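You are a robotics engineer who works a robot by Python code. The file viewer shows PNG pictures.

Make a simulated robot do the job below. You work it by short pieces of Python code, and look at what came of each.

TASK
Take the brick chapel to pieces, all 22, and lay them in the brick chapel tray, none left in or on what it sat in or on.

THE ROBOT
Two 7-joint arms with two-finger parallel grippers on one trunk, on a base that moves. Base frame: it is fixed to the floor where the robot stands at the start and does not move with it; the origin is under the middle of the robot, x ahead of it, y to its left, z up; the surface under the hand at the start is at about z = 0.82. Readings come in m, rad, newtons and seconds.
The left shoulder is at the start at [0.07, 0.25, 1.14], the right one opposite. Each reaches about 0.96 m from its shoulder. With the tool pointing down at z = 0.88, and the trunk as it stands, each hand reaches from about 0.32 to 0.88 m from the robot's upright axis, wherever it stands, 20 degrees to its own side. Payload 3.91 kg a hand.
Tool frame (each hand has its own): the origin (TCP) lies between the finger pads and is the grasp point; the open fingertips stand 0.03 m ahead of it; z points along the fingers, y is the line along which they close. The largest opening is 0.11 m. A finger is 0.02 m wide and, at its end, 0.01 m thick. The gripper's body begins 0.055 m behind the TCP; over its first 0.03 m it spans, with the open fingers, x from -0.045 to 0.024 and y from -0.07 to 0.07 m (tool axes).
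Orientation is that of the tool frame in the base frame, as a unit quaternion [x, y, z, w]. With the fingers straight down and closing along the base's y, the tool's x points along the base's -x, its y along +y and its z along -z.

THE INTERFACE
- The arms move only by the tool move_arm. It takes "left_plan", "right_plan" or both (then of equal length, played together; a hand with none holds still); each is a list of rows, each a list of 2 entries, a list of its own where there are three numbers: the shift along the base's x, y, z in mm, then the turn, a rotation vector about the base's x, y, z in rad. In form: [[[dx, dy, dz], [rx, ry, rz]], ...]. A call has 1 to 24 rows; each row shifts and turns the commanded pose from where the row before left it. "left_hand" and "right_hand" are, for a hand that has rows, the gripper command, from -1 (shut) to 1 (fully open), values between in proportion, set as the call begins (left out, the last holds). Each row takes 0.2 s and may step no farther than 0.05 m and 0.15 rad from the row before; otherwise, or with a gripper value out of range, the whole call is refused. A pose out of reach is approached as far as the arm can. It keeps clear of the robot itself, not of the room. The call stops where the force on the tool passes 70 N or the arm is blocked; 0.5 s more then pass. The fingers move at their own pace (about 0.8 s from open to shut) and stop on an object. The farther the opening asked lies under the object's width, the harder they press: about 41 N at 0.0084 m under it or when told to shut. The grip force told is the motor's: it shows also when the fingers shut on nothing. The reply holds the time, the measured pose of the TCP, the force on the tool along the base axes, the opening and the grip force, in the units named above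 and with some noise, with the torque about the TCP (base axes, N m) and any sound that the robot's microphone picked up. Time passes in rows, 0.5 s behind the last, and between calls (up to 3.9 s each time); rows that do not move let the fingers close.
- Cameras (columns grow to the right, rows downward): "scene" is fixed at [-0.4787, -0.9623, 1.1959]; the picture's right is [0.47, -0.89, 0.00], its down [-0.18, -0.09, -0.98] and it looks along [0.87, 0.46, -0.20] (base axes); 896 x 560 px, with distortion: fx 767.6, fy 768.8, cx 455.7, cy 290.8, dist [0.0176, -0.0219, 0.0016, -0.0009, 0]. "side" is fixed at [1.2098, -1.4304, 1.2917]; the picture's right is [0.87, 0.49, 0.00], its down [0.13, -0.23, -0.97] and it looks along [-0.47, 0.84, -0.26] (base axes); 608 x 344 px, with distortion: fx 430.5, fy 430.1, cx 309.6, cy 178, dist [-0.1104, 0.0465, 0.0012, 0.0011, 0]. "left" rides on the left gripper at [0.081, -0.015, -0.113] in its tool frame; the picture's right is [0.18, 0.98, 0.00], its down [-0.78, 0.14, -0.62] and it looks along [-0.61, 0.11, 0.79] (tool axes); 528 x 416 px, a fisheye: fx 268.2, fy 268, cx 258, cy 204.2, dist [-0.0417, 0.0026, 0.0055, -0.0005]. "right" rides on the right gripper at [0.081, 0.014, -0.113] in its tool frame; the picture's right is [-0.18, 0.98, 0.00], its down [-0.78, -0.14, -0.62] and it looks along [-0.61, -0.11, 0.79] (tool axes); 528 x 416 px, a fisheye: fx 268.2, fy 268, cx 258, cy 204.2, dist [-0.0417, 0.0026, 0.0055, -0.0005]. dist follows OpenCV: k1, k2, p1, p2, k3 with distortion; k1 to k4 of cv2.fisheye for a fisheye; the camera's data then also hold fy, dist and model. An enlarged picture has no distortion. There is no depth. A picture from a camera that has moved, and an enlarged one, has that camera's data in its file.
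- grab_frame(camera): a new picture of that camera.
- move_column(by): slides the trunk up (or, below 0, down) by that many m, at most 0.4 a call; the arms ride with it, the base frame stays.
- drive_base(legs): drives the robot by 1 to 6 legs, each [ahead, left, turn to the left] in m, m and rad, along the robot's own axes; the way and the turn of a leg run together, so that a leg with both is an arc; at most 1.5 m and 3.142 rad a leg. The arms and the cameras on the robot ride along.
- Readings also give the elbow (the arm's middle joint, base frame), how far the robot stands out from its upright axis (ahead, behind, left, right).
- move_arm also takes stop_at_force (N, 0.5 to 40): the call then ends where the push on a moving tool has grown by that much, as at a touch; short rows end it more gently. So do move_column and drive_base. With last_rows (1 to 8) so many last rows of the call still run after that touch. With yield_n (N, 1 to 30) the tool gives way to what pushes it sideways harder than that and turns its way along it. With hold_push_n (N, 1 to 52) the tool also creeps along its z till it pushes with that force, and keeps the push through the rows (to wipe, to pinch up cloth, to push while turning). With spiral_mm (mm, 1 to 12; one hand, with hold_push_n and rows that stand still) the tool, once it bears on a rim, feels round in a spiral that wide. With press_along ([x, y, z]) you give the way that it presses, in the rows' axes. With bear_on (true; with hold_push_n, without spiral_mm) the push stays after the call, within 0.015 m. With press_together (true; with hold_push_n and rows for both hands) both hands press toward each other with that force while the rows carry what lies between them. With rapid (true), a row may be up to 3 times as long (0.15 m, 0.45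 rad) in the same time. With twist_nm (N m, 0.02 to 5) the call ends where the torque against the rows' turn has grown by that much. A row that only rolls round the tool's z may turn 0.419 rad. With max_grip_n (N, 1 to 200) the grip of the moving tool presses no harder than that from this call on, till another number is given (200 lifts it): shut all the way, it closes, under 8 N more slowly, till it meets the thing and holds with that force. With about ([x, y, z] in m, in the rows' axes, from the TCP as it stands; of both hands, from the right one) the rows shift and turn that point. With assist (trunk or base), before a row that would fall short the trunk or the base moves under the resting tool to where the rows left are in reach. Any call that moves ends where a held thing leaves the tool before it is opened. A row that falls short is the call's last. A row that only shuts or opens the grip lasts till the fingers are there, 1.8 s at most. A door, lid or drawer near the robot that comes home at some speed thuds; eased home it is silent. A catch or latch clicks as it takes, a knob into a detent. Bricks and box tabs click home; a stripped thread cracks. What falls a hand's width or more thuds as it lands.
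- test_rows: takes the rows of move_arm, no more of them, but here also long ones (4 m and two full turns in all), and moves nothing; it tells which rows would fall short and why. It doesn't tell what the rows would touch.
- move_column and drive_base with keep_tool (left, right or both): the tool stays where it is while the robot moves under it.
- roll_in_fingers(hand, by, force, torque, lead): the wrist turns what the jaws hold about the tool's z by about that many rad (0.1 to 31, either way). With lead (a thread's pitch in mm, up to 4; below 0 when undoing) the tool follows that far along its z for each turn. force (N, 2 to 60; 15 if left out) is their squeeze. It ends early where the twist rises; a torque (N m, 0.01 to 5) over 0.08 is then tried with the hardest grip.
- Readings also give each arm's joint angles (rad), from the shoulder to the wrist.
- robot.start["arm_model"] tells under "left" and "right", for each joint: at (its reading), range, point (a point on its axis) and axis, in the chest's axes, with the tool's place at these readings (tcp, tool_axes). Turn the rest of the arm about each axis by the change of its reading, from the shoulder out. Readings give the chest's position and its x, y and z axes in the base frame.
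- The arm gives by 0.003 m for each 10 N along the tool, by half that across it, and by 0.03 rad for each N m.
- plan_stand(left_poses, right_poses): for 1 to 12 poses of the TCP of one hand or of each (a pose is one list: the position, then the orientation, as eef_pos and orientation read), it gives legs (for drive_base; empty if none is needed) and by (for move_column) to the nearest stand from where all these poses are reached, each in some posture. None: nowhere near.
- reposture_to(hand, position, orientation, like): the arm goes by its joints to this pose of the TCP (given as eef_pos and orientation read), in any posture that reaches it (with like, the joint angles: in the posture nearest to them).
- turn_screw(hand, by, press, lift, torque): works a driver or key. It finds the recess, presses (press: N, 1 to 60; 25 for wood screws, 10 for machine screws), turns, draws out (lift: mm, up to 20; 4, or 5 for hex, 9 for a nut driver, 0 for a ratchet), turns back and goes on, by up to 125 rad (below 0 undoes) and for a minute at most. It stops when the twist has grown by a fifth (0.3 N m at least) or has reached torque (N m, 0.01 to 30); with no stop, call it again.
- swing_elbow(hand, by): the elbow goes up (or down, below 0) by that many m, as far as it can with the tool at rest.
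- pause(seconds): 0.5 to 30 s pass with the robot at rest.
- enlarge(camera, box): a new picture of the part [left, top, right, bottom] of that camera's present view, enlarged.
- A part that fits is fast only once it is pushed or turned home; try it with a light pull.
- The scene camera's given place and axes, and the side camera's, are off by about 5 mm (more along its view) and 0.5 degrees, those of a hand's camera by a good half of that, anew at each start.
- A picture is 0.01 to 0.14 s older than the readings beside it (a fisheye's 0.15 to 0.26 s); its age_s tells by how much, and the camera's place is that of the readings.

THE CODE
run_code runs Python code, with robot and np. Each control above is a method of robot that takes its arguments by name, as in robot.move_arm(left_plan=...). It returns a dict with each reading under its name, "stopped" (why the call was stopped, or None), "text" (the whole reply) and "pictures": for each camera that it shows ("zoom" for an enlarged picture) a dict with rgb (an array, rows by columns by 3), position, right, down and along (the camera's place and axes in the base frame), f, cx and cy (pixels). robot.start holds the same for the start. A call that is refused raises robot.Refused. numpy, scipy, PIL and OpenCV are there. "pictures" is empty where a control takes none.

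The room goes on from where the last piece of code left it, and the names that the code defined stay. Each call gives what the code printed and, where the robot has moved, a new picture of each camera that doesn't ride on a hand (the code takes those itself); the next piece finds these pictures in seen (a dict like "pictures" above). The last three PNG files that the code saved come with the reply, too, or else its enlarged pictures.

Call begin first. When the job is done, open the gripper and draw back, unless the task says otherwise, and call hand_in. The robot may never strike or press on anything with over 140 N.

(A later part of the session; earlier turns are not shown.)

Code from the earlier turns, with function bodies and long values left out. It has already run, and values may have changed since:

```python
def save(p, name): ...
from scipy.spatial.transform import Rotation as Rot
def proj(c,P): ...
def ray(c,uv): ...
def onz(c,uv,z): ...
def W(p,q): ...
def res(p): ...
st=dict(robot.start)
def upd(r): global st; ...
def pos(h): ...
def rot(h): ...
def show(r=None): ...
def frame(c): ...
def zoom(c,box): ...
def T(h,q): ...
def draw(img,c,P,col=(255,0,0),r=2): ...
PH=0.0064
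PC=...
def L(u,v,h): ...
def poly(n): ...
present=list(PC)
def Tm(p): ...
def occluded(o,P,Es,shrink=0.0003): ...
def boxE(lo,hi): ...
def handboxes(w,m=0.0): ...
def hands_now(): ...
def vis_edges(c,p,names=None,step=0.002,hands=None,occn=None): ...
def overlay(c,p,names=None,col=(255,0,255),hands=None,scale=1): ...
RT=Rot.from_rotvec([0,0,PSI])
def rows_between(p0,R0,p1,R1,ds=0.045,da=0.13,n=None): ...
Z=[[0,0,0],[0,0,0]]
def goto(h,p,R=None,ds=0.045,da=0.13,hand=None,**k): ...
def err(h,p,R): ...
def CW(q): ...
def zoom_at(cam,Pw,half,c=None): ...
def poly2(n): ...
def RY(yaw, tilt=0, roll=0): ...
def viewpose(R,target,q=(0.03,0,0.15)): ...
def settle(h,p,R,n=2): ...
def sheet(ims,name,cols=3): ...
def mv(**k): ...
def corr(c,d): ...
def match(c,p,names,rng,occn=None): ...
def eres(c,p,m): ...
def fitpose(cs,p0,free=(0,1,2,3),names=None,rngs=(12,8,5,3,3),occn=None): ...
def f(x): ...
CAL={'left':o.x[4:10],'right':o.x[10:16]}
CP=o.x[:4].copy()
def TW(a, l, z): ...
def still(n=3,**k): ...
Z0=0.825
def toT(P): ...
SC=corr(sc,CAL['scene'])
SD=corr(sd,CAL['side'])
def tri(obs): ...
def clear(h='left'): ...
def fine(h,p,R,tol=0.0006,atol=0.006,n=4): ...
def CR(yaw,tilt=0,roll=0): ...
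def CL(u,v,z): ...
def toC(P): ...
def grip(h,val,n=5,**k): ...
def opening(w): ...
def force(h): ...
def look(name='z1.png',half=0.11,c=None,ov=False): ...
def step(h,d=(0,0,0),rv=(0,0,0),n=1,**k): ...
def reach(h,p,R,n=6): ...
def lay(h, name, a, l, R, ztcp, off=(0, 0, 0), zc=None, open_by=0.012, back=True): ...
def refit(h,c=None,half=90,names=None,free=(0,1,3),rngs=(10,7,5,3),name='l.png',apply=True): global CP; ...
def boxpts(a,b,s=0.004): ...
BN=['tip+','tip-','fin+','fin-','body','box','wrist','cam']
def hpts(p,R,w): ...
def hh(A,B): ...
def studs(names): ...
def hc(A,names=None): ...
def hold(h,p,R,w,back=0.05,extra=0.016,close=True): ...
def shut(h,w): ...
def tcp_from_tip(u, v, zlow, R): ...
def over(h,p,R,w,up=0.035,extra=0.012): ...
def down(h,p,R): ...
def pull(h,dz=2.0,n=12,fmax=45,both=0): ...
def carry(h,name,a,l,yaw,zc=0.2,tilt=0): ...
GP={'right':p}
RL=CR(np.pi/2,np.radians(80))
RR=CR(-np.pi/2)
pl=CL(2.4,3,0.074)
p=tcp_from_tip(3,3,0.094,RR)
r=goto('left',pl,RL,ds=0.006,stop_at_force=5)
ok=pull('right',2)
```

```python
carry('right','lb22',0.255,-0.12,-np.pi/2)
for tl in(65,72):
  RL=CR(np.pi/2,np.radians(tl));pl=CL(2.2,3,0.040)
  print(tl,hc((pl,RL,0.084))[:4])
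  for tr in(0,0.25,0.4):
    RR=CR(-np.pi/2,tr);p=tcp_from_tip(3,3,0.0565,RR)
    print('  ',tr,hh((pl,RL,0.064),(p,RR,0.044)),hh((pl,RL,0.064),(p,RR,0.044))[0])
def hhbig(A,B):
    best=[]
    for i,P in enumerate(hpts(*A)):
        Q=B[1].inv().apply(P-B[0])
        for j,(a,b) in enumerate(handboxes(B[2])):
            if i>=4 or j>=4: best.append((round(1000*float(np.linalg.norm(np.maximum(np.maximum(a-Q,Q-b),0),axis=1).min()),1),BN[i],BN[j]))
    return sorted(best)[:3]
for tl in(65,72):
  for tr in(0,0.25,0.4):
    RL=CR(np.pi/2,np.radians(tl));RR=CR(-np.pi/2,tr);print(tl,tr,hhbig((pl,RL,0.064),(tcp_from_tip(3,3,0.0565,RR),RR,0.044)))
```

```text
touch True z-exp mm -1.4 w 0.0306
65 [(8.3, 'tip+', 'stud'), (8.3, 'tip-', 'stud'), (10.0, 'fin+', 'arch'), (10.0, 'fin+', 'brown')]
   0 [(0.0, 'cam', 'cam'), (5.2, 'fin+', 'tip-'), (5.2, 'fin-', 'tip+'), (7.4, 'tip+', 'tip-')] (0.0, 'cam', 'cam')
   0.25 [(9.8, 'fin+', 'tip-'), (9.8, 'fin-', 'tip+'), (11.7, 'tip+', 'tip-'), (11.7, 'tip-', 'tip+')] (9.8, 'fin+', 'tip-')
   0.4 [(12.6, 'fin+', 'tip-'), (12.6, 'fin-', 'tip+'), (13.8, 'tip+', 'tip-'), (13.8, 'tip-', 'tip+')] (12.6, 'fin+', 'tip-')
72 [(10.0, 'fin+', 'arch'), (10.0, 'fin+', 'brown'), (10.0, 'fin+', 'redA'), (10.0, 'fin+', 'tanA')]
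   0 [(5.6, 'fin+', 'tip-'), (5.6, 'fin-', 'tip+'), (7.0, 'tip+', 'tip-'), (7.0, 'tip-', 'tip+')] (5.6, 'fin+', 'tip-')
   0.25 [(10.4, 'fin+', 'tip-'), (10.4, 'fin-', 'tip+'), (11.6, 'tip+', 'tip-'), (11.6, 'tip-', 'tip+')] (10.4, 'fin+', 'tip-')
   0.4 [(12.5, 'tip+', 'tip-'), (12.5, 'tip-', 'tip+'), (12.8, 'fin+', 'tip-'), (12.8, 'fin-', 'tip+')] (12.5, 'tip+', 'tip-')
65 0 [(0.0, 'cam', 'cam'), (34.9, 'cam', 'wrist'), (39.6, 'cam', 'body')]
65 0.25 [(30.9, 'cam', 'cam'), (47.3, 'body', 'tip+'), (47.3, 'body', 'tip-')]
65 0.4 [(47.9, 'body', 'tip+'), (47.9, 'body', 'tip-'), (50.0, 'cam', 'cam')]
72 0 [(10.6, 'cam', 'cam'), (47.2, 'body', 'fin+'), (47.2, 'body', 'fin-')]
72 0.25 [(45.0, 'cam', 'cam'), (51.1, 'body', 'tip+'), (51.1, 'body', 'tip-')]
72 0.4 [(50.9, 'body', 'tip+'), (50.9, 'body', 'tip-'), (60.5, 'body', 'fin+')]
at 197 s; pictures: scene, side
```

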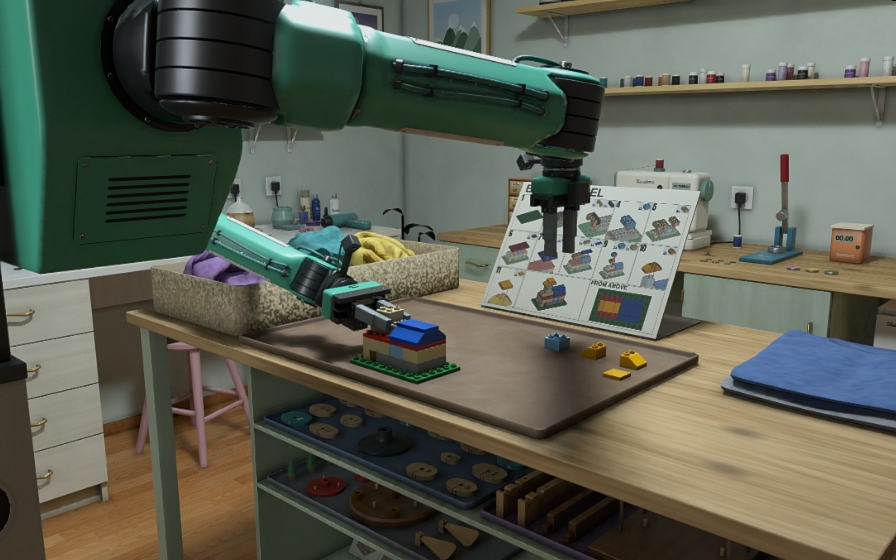

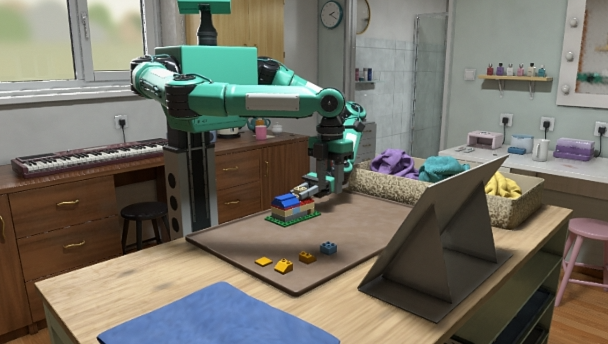

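```python
def carry(h,name,a,l,yaw,zc=0.17,tilt=0):
    zt=toC(GP[h])[2]/1000-PC[name][4]*PH
    r=goto(h,pos(h)+[0,0,0.02],ds=0.01);assert not r['stopped']
    if name in present: present.remove(name)
    if tilt: goto(h,pos(h)-rot(h).apply([0,0,0.04]),ds=0.02)
    q=pos(h).copy();q[2]=max(q[2],Z0+zc);goto(h,q)
    R=RY(yaw,tilt);lay(h,name,a,l,R,zt,off=RT.inv().apply(R.apply([0,0,-0.03])))
grip('left',opening(0.086),n=3)
RL=CR(np.pi/2,np.radians(65));goto('left',CL(1.0,3,0.075),RL,ds=0.015,da=0.07)
goto('right',CL(4.5,3,0.19),CR(-np.pi/2,0.27));z=refit('right',c=CL(4,3,0.05))
RL=CR(np.pi/2,np.radians(65));pl=CL(2.2,3,0.040)
r=goto('left',pl,RL,ds=0.006,stop_at_force=5);assert not r['stopped'];print(fine('left',pl,RL),clear());shut('left',0.064)
RR=CR(-np.pi/2,0.27);p=tcp_from_tip(3,3,0.074,RR)
over('right',p,RR,0.032,up=0.03);down('right',p,RR);shut('right',0.032);GP['right']=p
ok=pull('right',2.5);print(ok);look()
```

```text
refit right [ 0.6  1.5  0.  -7.4] 0.37 457
(array([ 0.3, -0.7,  1. ]), array([-0.004,  0.001, -0.003])) ('elbow', array([-0.158,  0.495,  0.306]), 'wrist', array([0.002, 0.216, 0.12 ]), 'basket', np.float64(0.088))
left w 0.0633 g 40.5 F [ 0.  -0.2  0.1]
down (array([-0.9,  1.6, -0.1]), array([ 0.002, -0.005, -0.005]))
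right w 0.0307 g 40.8 F [-0.1 -0.3  0.1]
r [  3.41   2.94 105.6 ] F [ 0.6 -1.1 -3.1] T [-0.   -0.06 -0.02] w 0.0307 | [ 2.22  3.03 41.  ] F [-1.1  0.9  3.1] w 0.0633
r [  3.52   2.94 106.7 ] F [ 0.9 -1.3 -8. ] T [-0.14 -0.02 -0.02] w 0.0307 | [ 2.27  3.04 41.6 ] F [-0.9  1.6  6.8] w 0.0633
>> ['heard: pop']
r [  3.49   2.96 109.  ] F [ 1.2  0.7 -9.1] T [-0.03 -0.04  0.03] w 0.0307 | [ 2.31  3.03 42.1 ] F [-1.3 -0.1  7.4] w 0.0633
r [  3.47   2.96 114.7 ] F [-0.2 -0.4  0.5] T [-0.    0.01  0.03] w 0.0307 | [ 2.19  3.07 41.5 ] F [0.9 0.9 1.9] w 0.0633
True
at 217 s; pictures: scene, side, l.png, z1.png
```

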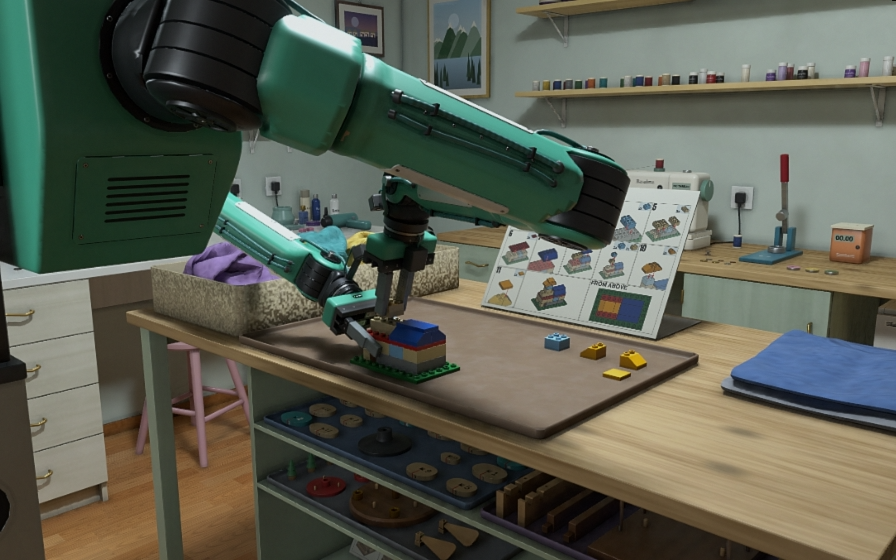

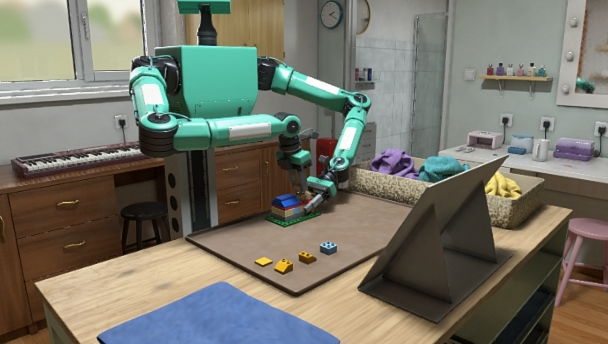

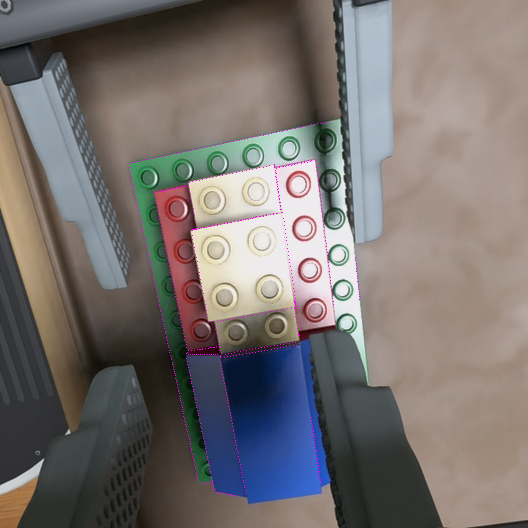

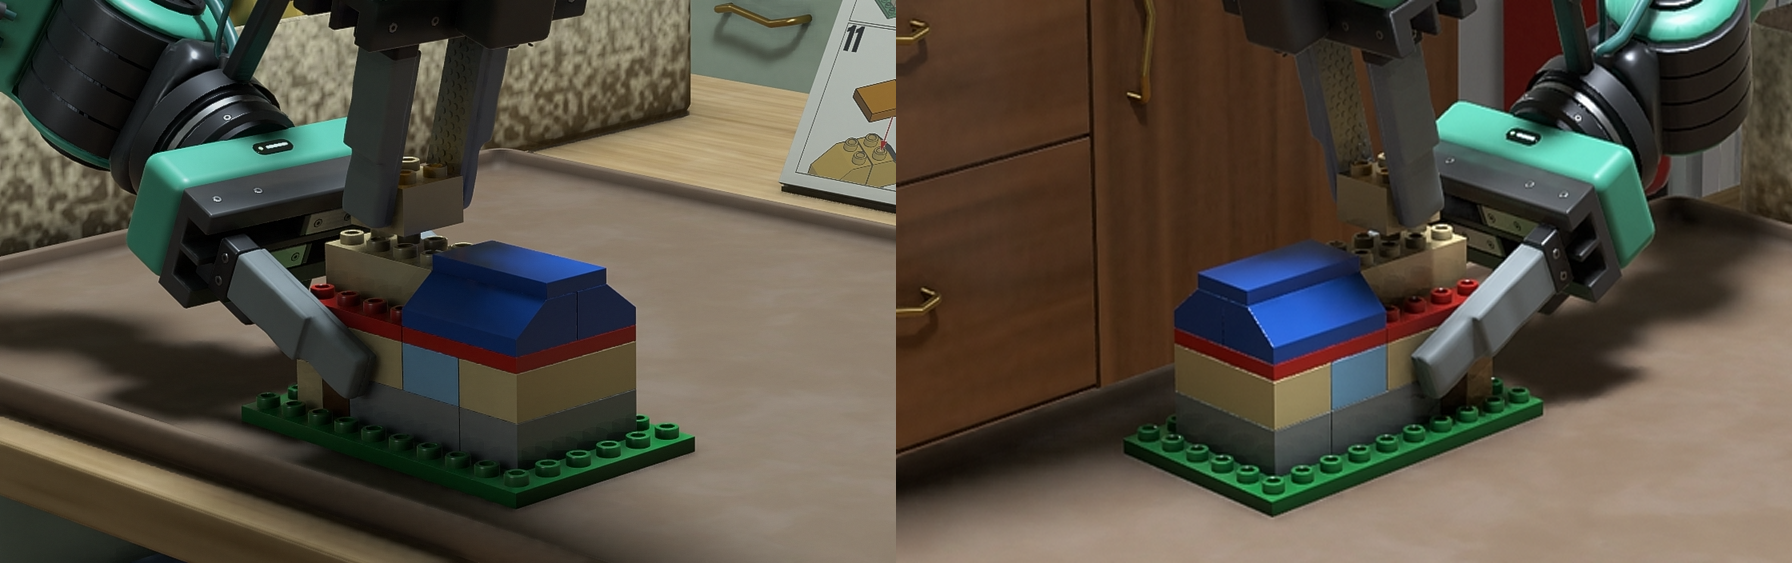

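```python
def pull(h,dz=2.0,n=12,fmax=45,both=0):
    o='left' if h=='right' else 'right';peak=0;z0=pos(h)[2]-pos(o)[2];acc=0;ok=False
    for i in range(n):
        k={o+'_plan':[[[0,0,-both],[0,0,0]],Z,Z]} if both else {};acc+=both
        r=step(h,(0,0,dz),**k);F=-st[h+'_mean force'][2];peak=max(peak,F)
        if r['stopped'] or F>fmax: break
        if F<1.5 and (peak>2.5 or 'pop' in r['text'] or pos(h)[2]-pos(o)[2]-z0>0.008): ok=True;break
    if ok and acc: step(o,(0,0,acc),n=2)
    pull.acc=acc
    return ok
carry('right','tan22',0.255,-0.045,-np.pi/2,tilt=0.27)
goto('right',CL(4.5,3,0.17),RR);z=refit('right',c=CL(4,3,0.05))
RR=CR(-np.pi/2,0.27);p=tcp_from_tip(2.8,3,0.057,RR)
over('right',p,RR,0.032,up=0.03);down('right',p,RR);shut('right',0.032);GP['right']=p
ok=pull('right',2.2,both=1.2);print(ok);look()
```

```text
touch True z-exp mm 0.4 w 0.0307
refit right [-0.6 -0.9  0.  -0.6] 0.49 323
down (array([-0.8,  1.7, -0.7]), array([ 0.   , -0.004,  0.003]))
right w 0.0305 g 41.2 F [ 1.9 -0.7  0.3]
r [ 3.27  2.99 89.1 ] F [ 3.1  0.3 -5.2] T [-0.12 -0.13 -0.15] w 0.0305 | [ 2.13  2.96 39.5 ] F [-5.3 -0.7  4.9] w 0.0633
r [ 3.3   3.07 87.4 ] F [ 2.8  0.8 -9.2] T [-0.   -0.1  -0.05] w 0.0305 | [ 2.16  2.96 39.9 ] F [-2.2 -1.2  7.7] w 0.0633
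r [ 3.31  3.1  87.9 ] F [  2.3   1.8 -13.4] T [-0.01 -0.13 -0.02] w 0.0305 | [ 2.21  2.99 42.1 ] F [-2.6 -1.8 11.9] w 0.0633
r [ 3.28  3.08 87.5 ] F [  3.1   1.9 -16.4] T [-0.04 -0.11 -0.08] w 0.0305 | [ 2.26  3.01 41.4 ] F [-3.1 -2.5 14.5] w 0.0633
>> ['heard: pop']
r [ 3.34  3.08 99.1 ] F [ 0.1  0.8 -0.2] T [0.02 0.03 0.03] w 0.0305 | [ 2.21  3.06 40.5 ] F [-0.3 -3.9 14.7] w 0.0633
l [ 2.19  3.09 40.5 ] F [-1.2 -2.1  2.3] T [-0.33 -0.18 -0.11] w 0.0633 | [  3.35   3.15 100.4 ] F [-0.6  1.7  1.5] w 0.0305
True
at 244 s; pictures: scene, side, l.png, z1.png
```

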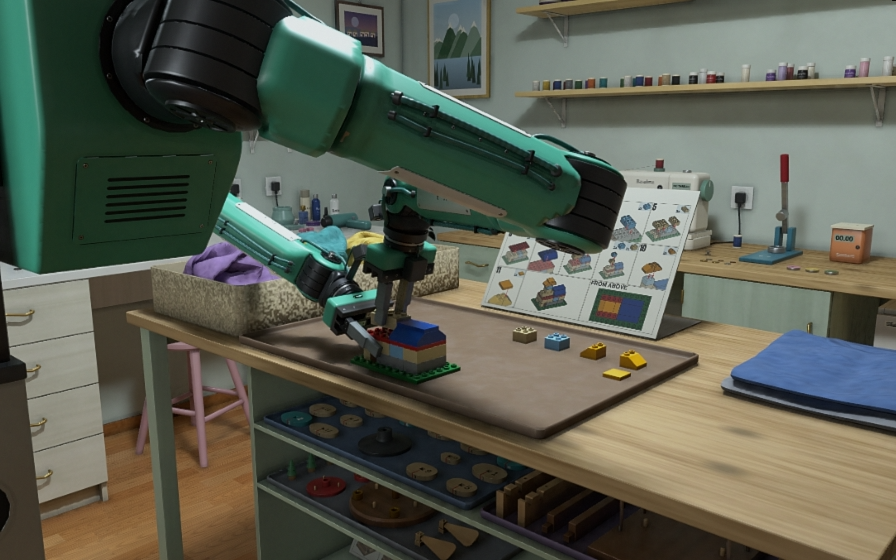

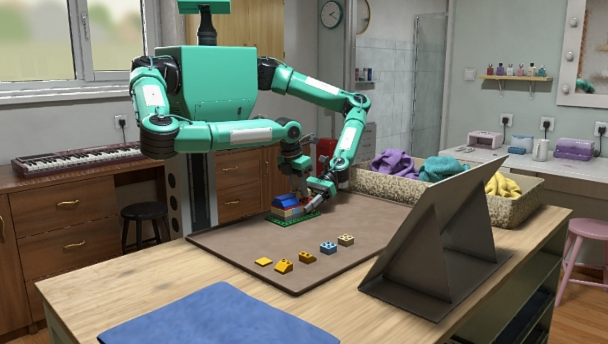

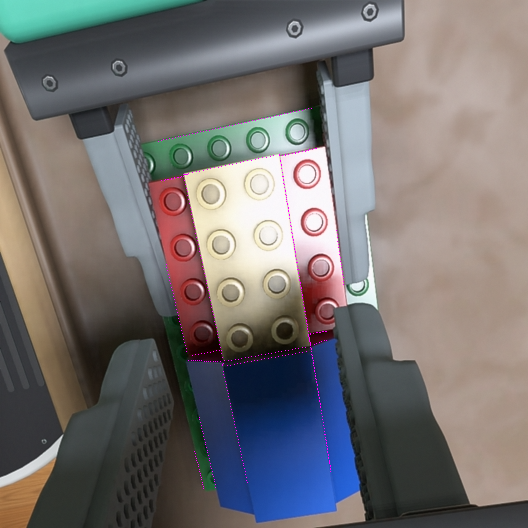

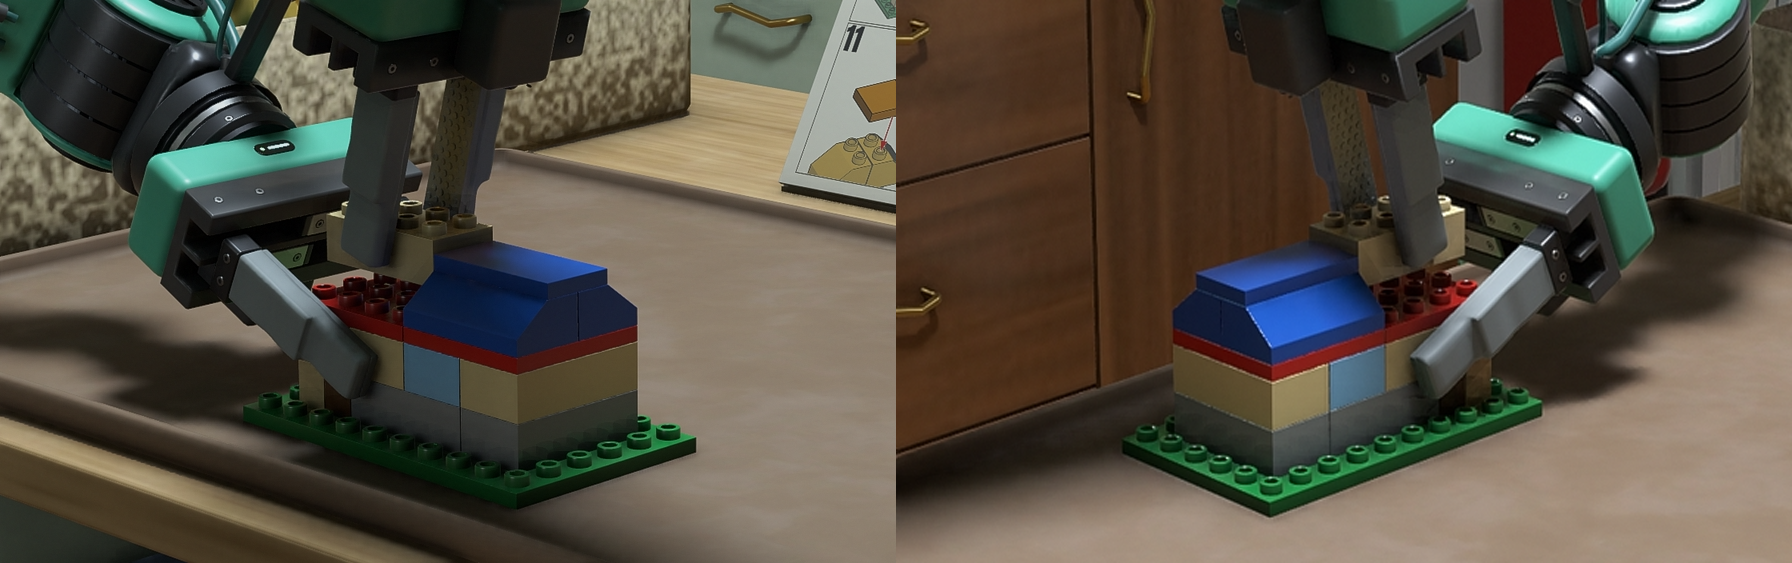

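```python
carry('right','tanT',0.185,-0.03,-np.pi/2,tilt=0.27)
grip('left',opening(0.084),n=3)
goto('right',CL(4.5,3,0.16),CR(-np.pi/2,0.27));z=refit('right',c=CL(4,3,0.04))
RL=CR(np.pi/2,np.radians(71));pl=CL(1.6,3,0.0302)
print(hc((pl,RL,0.082)))
print(hc((pl,RL,0.066),['redA']))
for tr in(0,0.08):
    RR=CR(-np.pi/2,tr);p=tcp_from_tip(2.5,3,0.0456,RR);print(hh((pl,RL,0.064),(p,RR,0.076)),hhbig((pl,RL,0.064),(p,RR,0.076)))
r=goto('left',pl+[0,0,0.005],RL,ds=0.004,da=0.03,stop_at_force=4);assert not r['stopped'];print(clear())
look()
```

```text
touch True z-exp mm -1.6 w 0.0305
refit right [1.6 1.  0.  7.9] 0.57 278
[(1.0, 'tip+', 'stud'), (1.0, 'tip-', 'stud'), (4.6, 'tip+', 'base'), (4.6, 'tip-', 'base'), (7.2, 'box', 'floor'), (9.0, 'fin+', 'arch'), (9.0, 'fin+', 'brown'), (9.0, 'fin+', 'redA')]
[(1.0, 'fin+', 'redA'), (1.0, 'fin-', 'redA'), (5.1, 'tip+', 'redA'), (5.1, 'tip-', 'redA'), (6.8, 'fin+', 'stud'), (6.8, 'fin-', 'stud'), (7.2, 'box', 'floor'), (11.0, 'tip+', 'floor')]
[(5.1, 'fin+', 'tip-'), (5.1, 'fin-', 'tip+'), (6.1, 'tip+', 'tip-'), (6.1, 'tip-', 'tip+')] [(7.8, 'cam', 'cam'), (47.8, 'body', 'fin+'), (47.8, 'body', 'fin-')]
[(6.5, 'fin+', 'tip-'), (6.5, 'fin-', 'tip+'), (7.6, 'tip+', 'tip-'), (7.6, 'tip-', 'tip+')] [(19.6, 'cam', 'cam'), (50.4, 'body', 'fin+'), (50.4, 'body', 'fin-')]
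('elbow', array([-0.187,  0.508,  0.279]), 'wrist', array([-0.002,  0.235,  0.096]), 'basket', np.float64(0.058))
at 259 s; pictures: scene, side, l.png, z1.png
```

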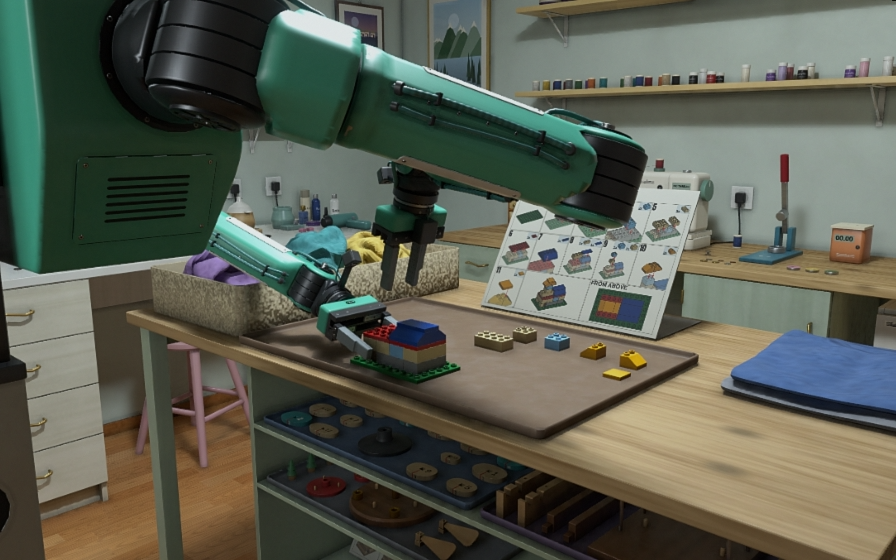

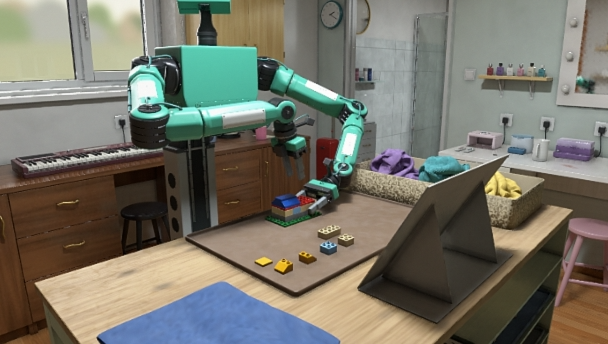

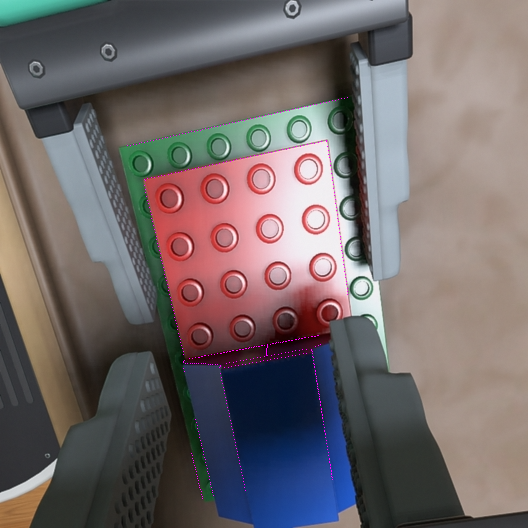

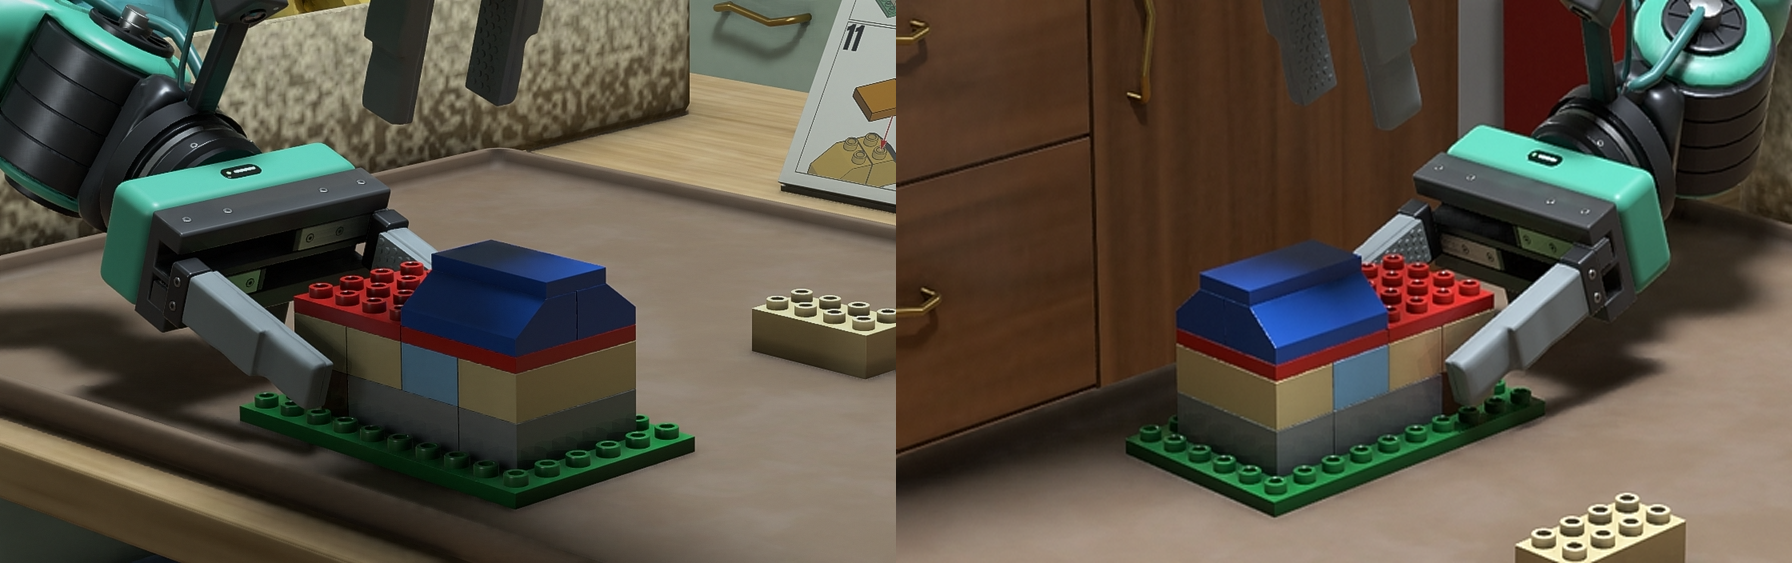

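```python
r=upd(robot.swing_elbow(hand='left',by=0.05));print(clear(),st['left_joint angles'])
RR=CR(-np.pi/2,0.08);p=tcp_from_tip(2.6,3,0.0454,RR)
over('right',p,RR,0.064,up=0.03)
r=goto('left',pl,RL,ds=0.002,stop_at_force=4);print(fine('left',pl,RL),clear());shut('left',0.064)
down('right',p,RR);print(toC(pos('left')),toC(T('right',[0,0,0.03])))
look(half=0.06,c=CL(3,3,0.04))
```

```text
('elbow', array([-0.152,  0.489,  0.325]), 'wrist', array([-0.001,  0.235,  0.096]), 'basket', np.float64(0.073)) [1.227, 0.675, -2.035, 1.62, 0.178, 0.496, -2.342]
(array([ 0.9,  0. , -0.7]), array([-0.003,  0.001,  0.002])) ('elbow', array([-0.147,  0.489,  0.322]), 'wrist', array([0.   , 0.234, 0.091]), 'basket', np.float64(0.071))
left w 0.0635 g 41.3 F [0.  0.3 0.2]
down (array([-0.7,  0.4, -0.5]), array([-0.003, -0.003, -0.006]))
[ 1.6   3.07 29.6 ] [ 2.59  2.96 45.69]
at 271 s; pictures: scene, side, z1.png
```

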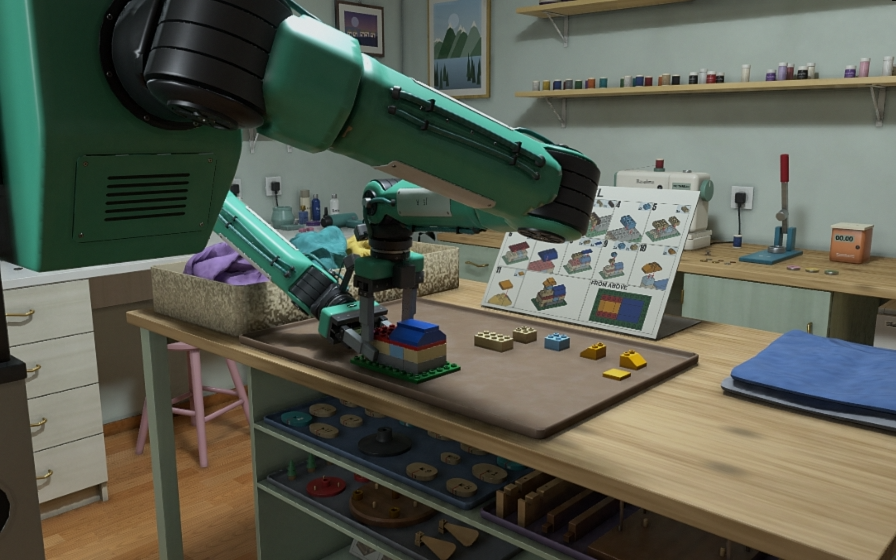

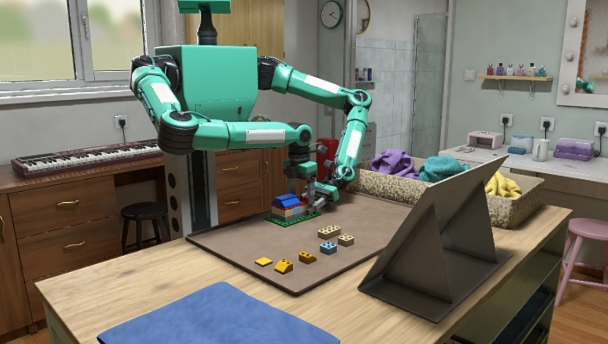

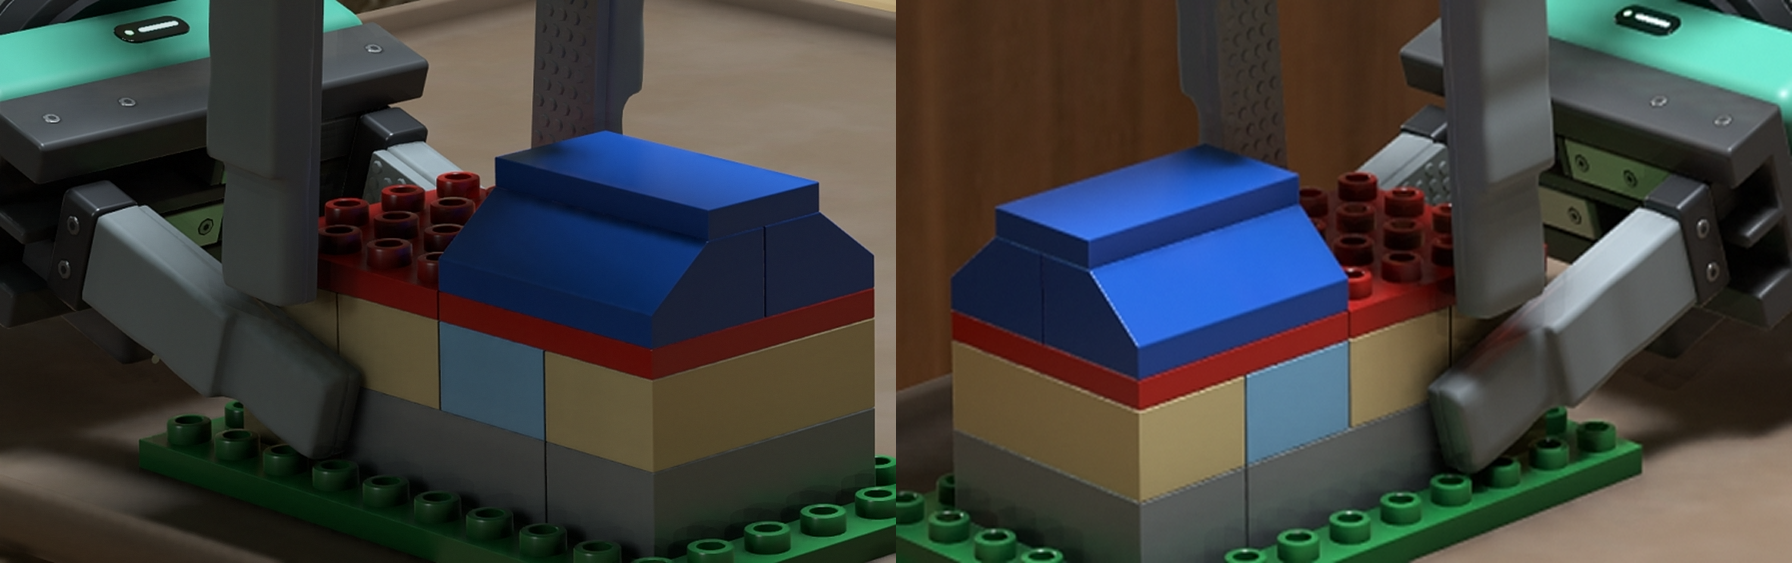

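```python
shut('right',0.064);GP['right']=p
ok=pull('right',2.4,both=0.9,n=14,fmax=42);print(ok);look(half=0.08,c=CL(4,3,0.04))
```

```text
right w 0.0627 g 41.3 F [ 1.1 -0.8  0.2]
r [ 2.72  3.08 76.1 ] F [ 2.4 -1.6 -4.3] T [ 0.01 -0.06 -0.02] w 0.0627 | [ 1.66  3.03 30.3 ] F [-2.5  2.3  3. ] w 0.0635
r [ 2.81  3.   77.3 ] F [ 3.5 -1.2 -8.2] T [-0.07 -0.05 -0.05] w 0.0627 | [ 1.65  3.08 31.3 ] F [-3.7  1.4  7.8] w 0.0635
r [ 2.8   2.97 76.6 ] F [  5.6   1.3 -12.9] T [-0.07 -0.13 -0.17] w 0.0627 | [ 1.69  2.91 30.1 ] F [-5.1 -1.7 11.1] w 0.0635
r [ 2.79  2.94 77.  ] F [  6.3  -0.6 -17.6] T [-0.19 -0.17 -0.08] w 0.0627 | [ 1.69  2.88 30.4 ] F [-6.5  0.3 15. ] w 0.0635
r [ 2.86  2.96 79.3 ] F [  5.1  -0.3 -21. ] T [-0.2  -0.16 -0.03] w 0.0627 | [ 1.73  2.96 32.9 ] F [-5.1  1.  19.2] w 0.0635
r [ 2.85  2.94 80.2 ] F [  7.   -0.7 -24.3] T [-0.16 -0.23 -0.12] w 0.0627 | [ 1.82  3.01 32.7 ] F [-6.2 -0.4 22.1] w 0.0635
>> ['heard: pop']
r [ 2.84  2.95 80.4 ] F [  7.1  -0.9 -28.1] T [-0.09 -0.24 -0.09] w 0.0627 | [ 1.81  3.02 32.5 ] F [-7.1  2.  25.8] w 0.0635
>> ['heard: pop']
r [ 2.72  2.97 94.9 ] F [ 0.9 -0.5 -2.2] T [ 0.   -0.01 -0.01] w 0.0627 | [ 1.66  3.   28.7 ] F [-2.5  0.3 17. ] w 0.0635
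r [ 2.88  2.87 98.4 ] F [-0.  -0.  -0.2] T [ 0.02  0.01 -0.02] w 0.0627 | [ 1.66  3.01 28.7 ] F [-2.2 -0.9 21.9] w 0.0635
l [ 1.7   3.09 29.7 ] F [-0.9 -1.1  1. ] T [-0.27 -0.1  -0.09] w 0.0635 | [ 2.77  2.91 97.  ] F [ 0.5  0.2 -0.1] w 0.0627
True
at 281 s; pictures: scene, side, z1.png
```

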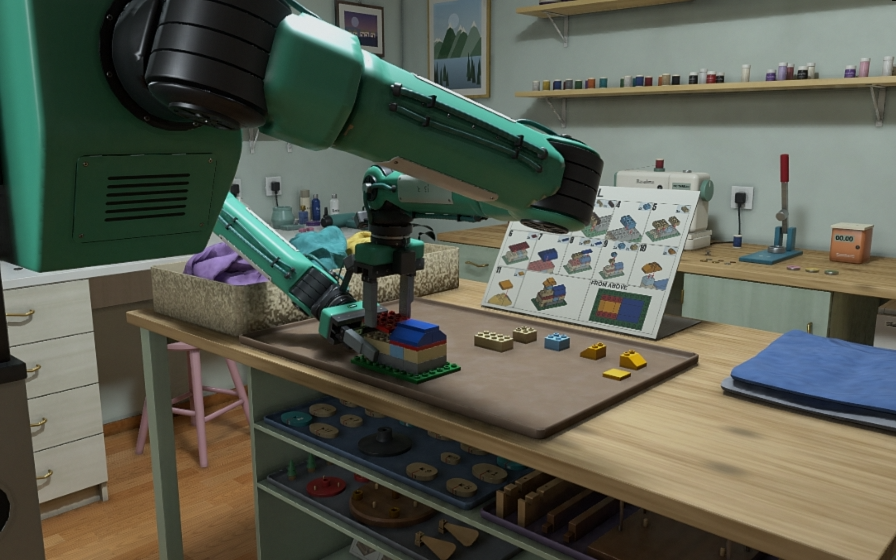

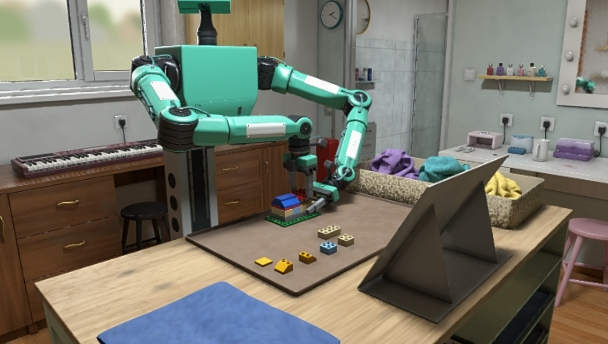

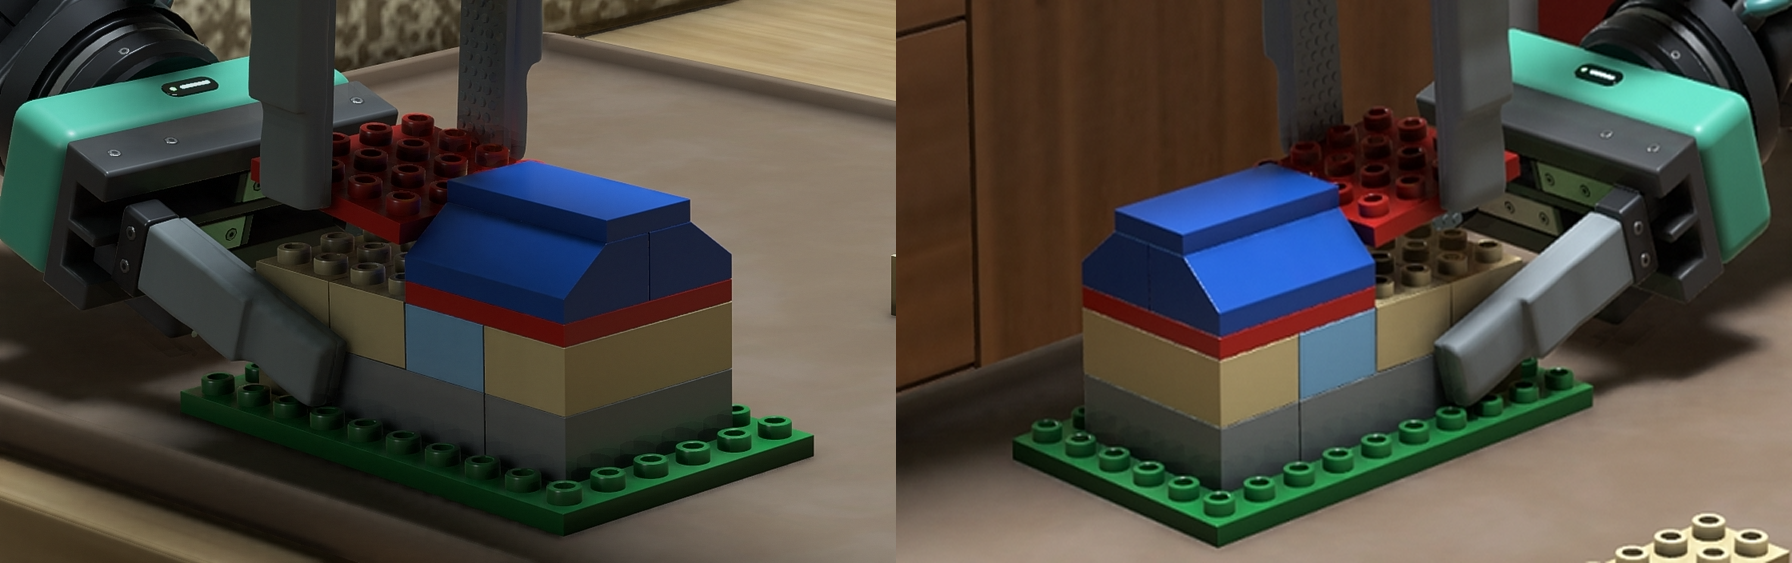

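```python
r=goto('right',pos('right')+[0,0,0.025],ds=0.008);present.remove('redA')
goto('right',pos('right')+RT.apply([0,-0.03,0.04]),ds=0.02)
def fixed_zooms(c,half=0.06):
    out=[]
    for cam,C in(('scene',SC),('side',SD)):
        q=proj(C,c)[0];d=np.linalg.norm(c-C['position']);hh_=half/d*C['f']
        z=corr(zoom(cam,[q[0]-hh_*1.6,q[1]-hh_,q[0]+hh_*1.6,q[1]+hh_]),CAL[cam]);z['hands']=hands_now();out.append(z)
    return out
def held_model(h,pg,Rg,extra=0):
    # chapel-frame pose that rides with the hand, turned by extra about the closing axis at the fingertips
    t,R=Tm(CP);tip=np.array([0,0,0.027]);E=Rot.from_rotvec([0,extra,0])
    Rr=Rg.inv()*R;tr=Rg.inv().apply(t-pg);Rr=E*Rr;tr=tip+E.apply(tr-tip)
    R2=rot(h)*Rr;t2=pos(h)+rot(h).apply(tr)
    yaw=np.arctan2(*R2.apply([1,0,0])[[1,0]]);rv=(Rot.from_rotvec([0,0,-yaw])*R2).as_rotvec()
    return np.r_[t2,yaw+rv[2],rv[:2]]
zz=fixed_zooms(T('right',[0,0,0.03]))
best=[]
for ex in(-0.25,-0.15,0,0.15,0.25):
    p0=held_model('right',GP['right'],RR,ex);pp,e,n=fitpose(zz,p0,free=range(6),names=['redA'],rngs=(10,7,5,3));print(ex,np.round(pp,3),round(e,2),n);best.append((e,ex,pp))
pp=min(best,key=lambda b:b[0])[2]
sheet([overlay(z,pp,['redA']) for z in zz],'z1.png',2)
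```

```text
-0.25 [ 0.51  -0.371  0.919 -0.216 -0.251  0.02 ] 0.86 192
-0.15 [ 0.517 -0.374  0.918 -0.315 -0.168 -0.016] 0.75 174
0 [ 0.525 -0.364  0.91  -0.323 -0.024 -0.02 ] 0.61 195
0.15 [ 0.521 -0.356  0.904 -0.272  0.141 -0.006] 0.59 216
0.25 [ 0.525 -0.354  0.901 -0.226  0.252  0.007] 0.72 148
at 283 s; pictures: scene, side, z1.png
```

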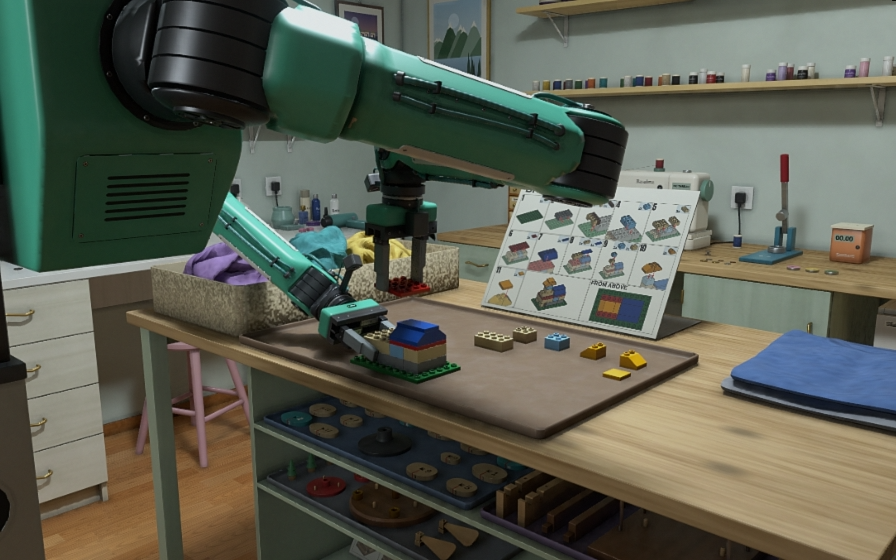

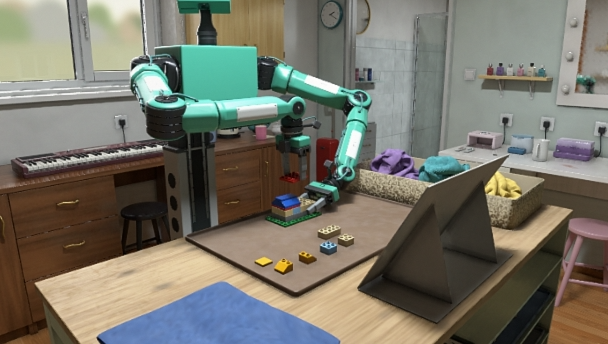

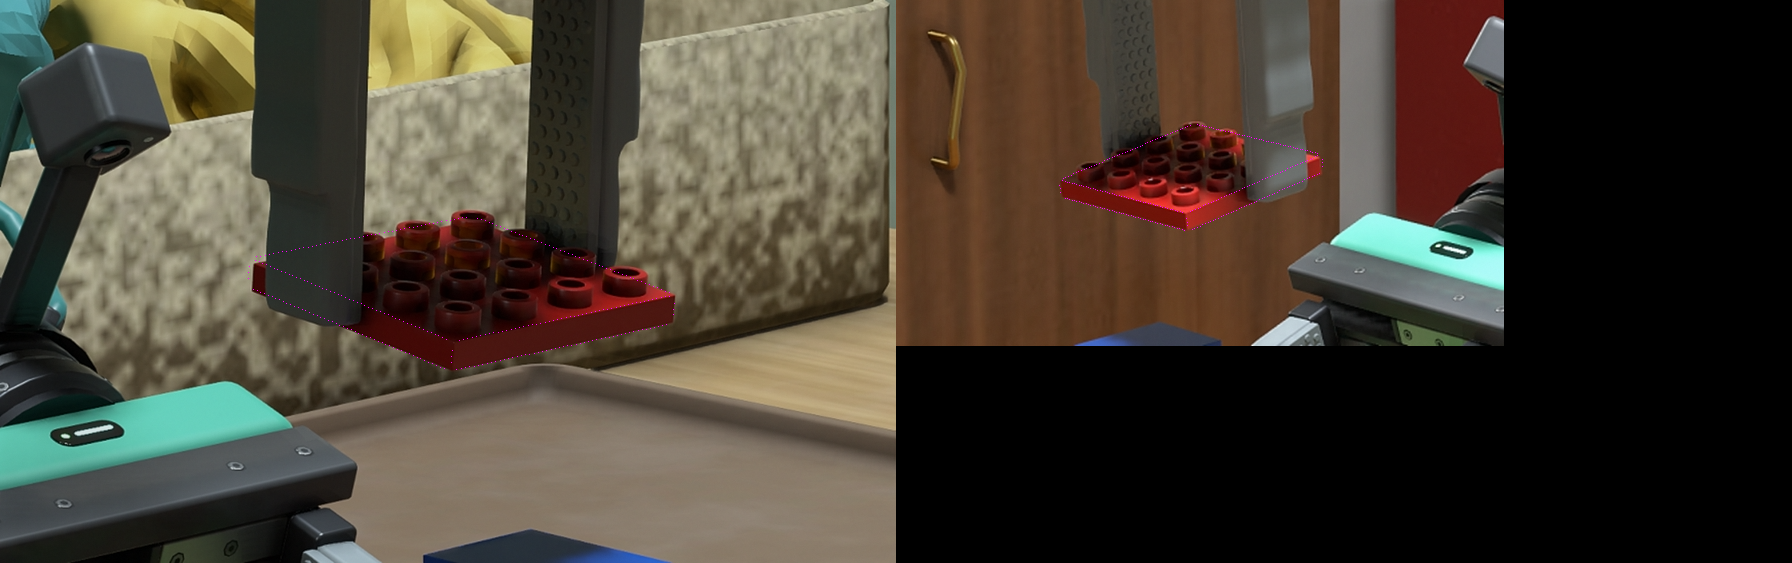

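```python
lay('right','redA',0.11,-0.265,RY(-np.pi/2,-0.05),0.031,off=(0,0.005,0),zc=0.14)
grip('left',opening(0.086),n=3)
goto('left',pos('left')-RL.apply([0,0,0.04])+[0,0,0.02],ds=0.012)
goto('left',CL(-1,3,0.16),CR(np.pi/2,0.6))
goto('left',CL(5.5,3,0.17),CR(np.pi/2,0.2));z=refit('left',c=CL(6,3,0.04))
RH=CR(-np.pi/2,np.radians(65));ph=CL(7.8,3,0.040)
print(hc((ph,RH,0.084))[:5])
for tl in(0,0.1,0.2):
    R=CR(np.pi/2,tl);p=tcp_from_tip(7,3,0.0708,R);print(tl,hh((ph,RH,0.064),(p,R,0.044)),hhbig((ph,RH,0.064),(p,R,0.044)))
R=CR(0)
for v in(2,4):
    p=tcp_from_tip(7,v,0.054,R);print(v,hh((ph,RH,0.064),(p,R,0.076)),hhbig((ph,RH,0.064),(p,R,0.076)))
print(reach('right',ph-RH.apply([0,0,0.06]),RH))
```

```text
touch True z-exp mm 1.3 w 0.0627
refit left [ 0.8 -0.4  0.  -3.6] 0.45 717
[(8.3, 'tip+', 'stud'), (8.3, 'tip-', 'stud'), (10.0, 'fin+', 'grayE'), (10.0, 'fin+', 'lbF'), (10.0, 'fin+', 'redB')]
0 [(9.4, 'cam', 'cam'), (18.1, 'fin+', 'tip-'), (18.1, 'fin-', 'tip+'), (21.7, 'tip+', 'tip-')] [(9.4, 'cam', 'cam'), (39.6, 'cam', 'body'), (42.5, 'body', 'tip+')]
0.1 [(19.9, 'fin+', 'tip-'), (19.9, 'fin-', 'tip+'), (22.0, 'cam', 'cam'), (23.5, 'tip+', 'tip-')] [(22.0, 'cam', 'cam'), (43.6, 'body', 'tip+'), (43.6, 'body', 'tip-')]
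0.2 [(21.8, 'fin+', 'tip-'), (21.8, 'fin-', 'tip+'), (25.0, 'tip+', 'tip-'), (25.0, 'tip-', 'tip+')] [(36.9, 'cam', 'cam'), (43.9, 'body', 'tip+'), (43.9, 'body', 'tip-')]
2 [(0.0, 'body', 'fin-'), (0.0, 'cam', 'body'), (4.6, 'body', 'tip-'), (6.0, 'fin-', 'tip-')] [(0.0, 'body', 'fin-'), (0.0, 'cam', 'body'), (4.6, 'body', 'tip-')]
4 [(0.0, 'body', 'fin-'), (0.0, 'cam', 'body'), (4.6, 'body', 'tip-'), (6.0, 'fin+', 'tip-')] [(0.0, 'body', 'fin-'), (0.0, 'cam', 'body'), (4.6, 'body', 'tip-')]
True
at 299 s; pictures: scene, side, l.png
```

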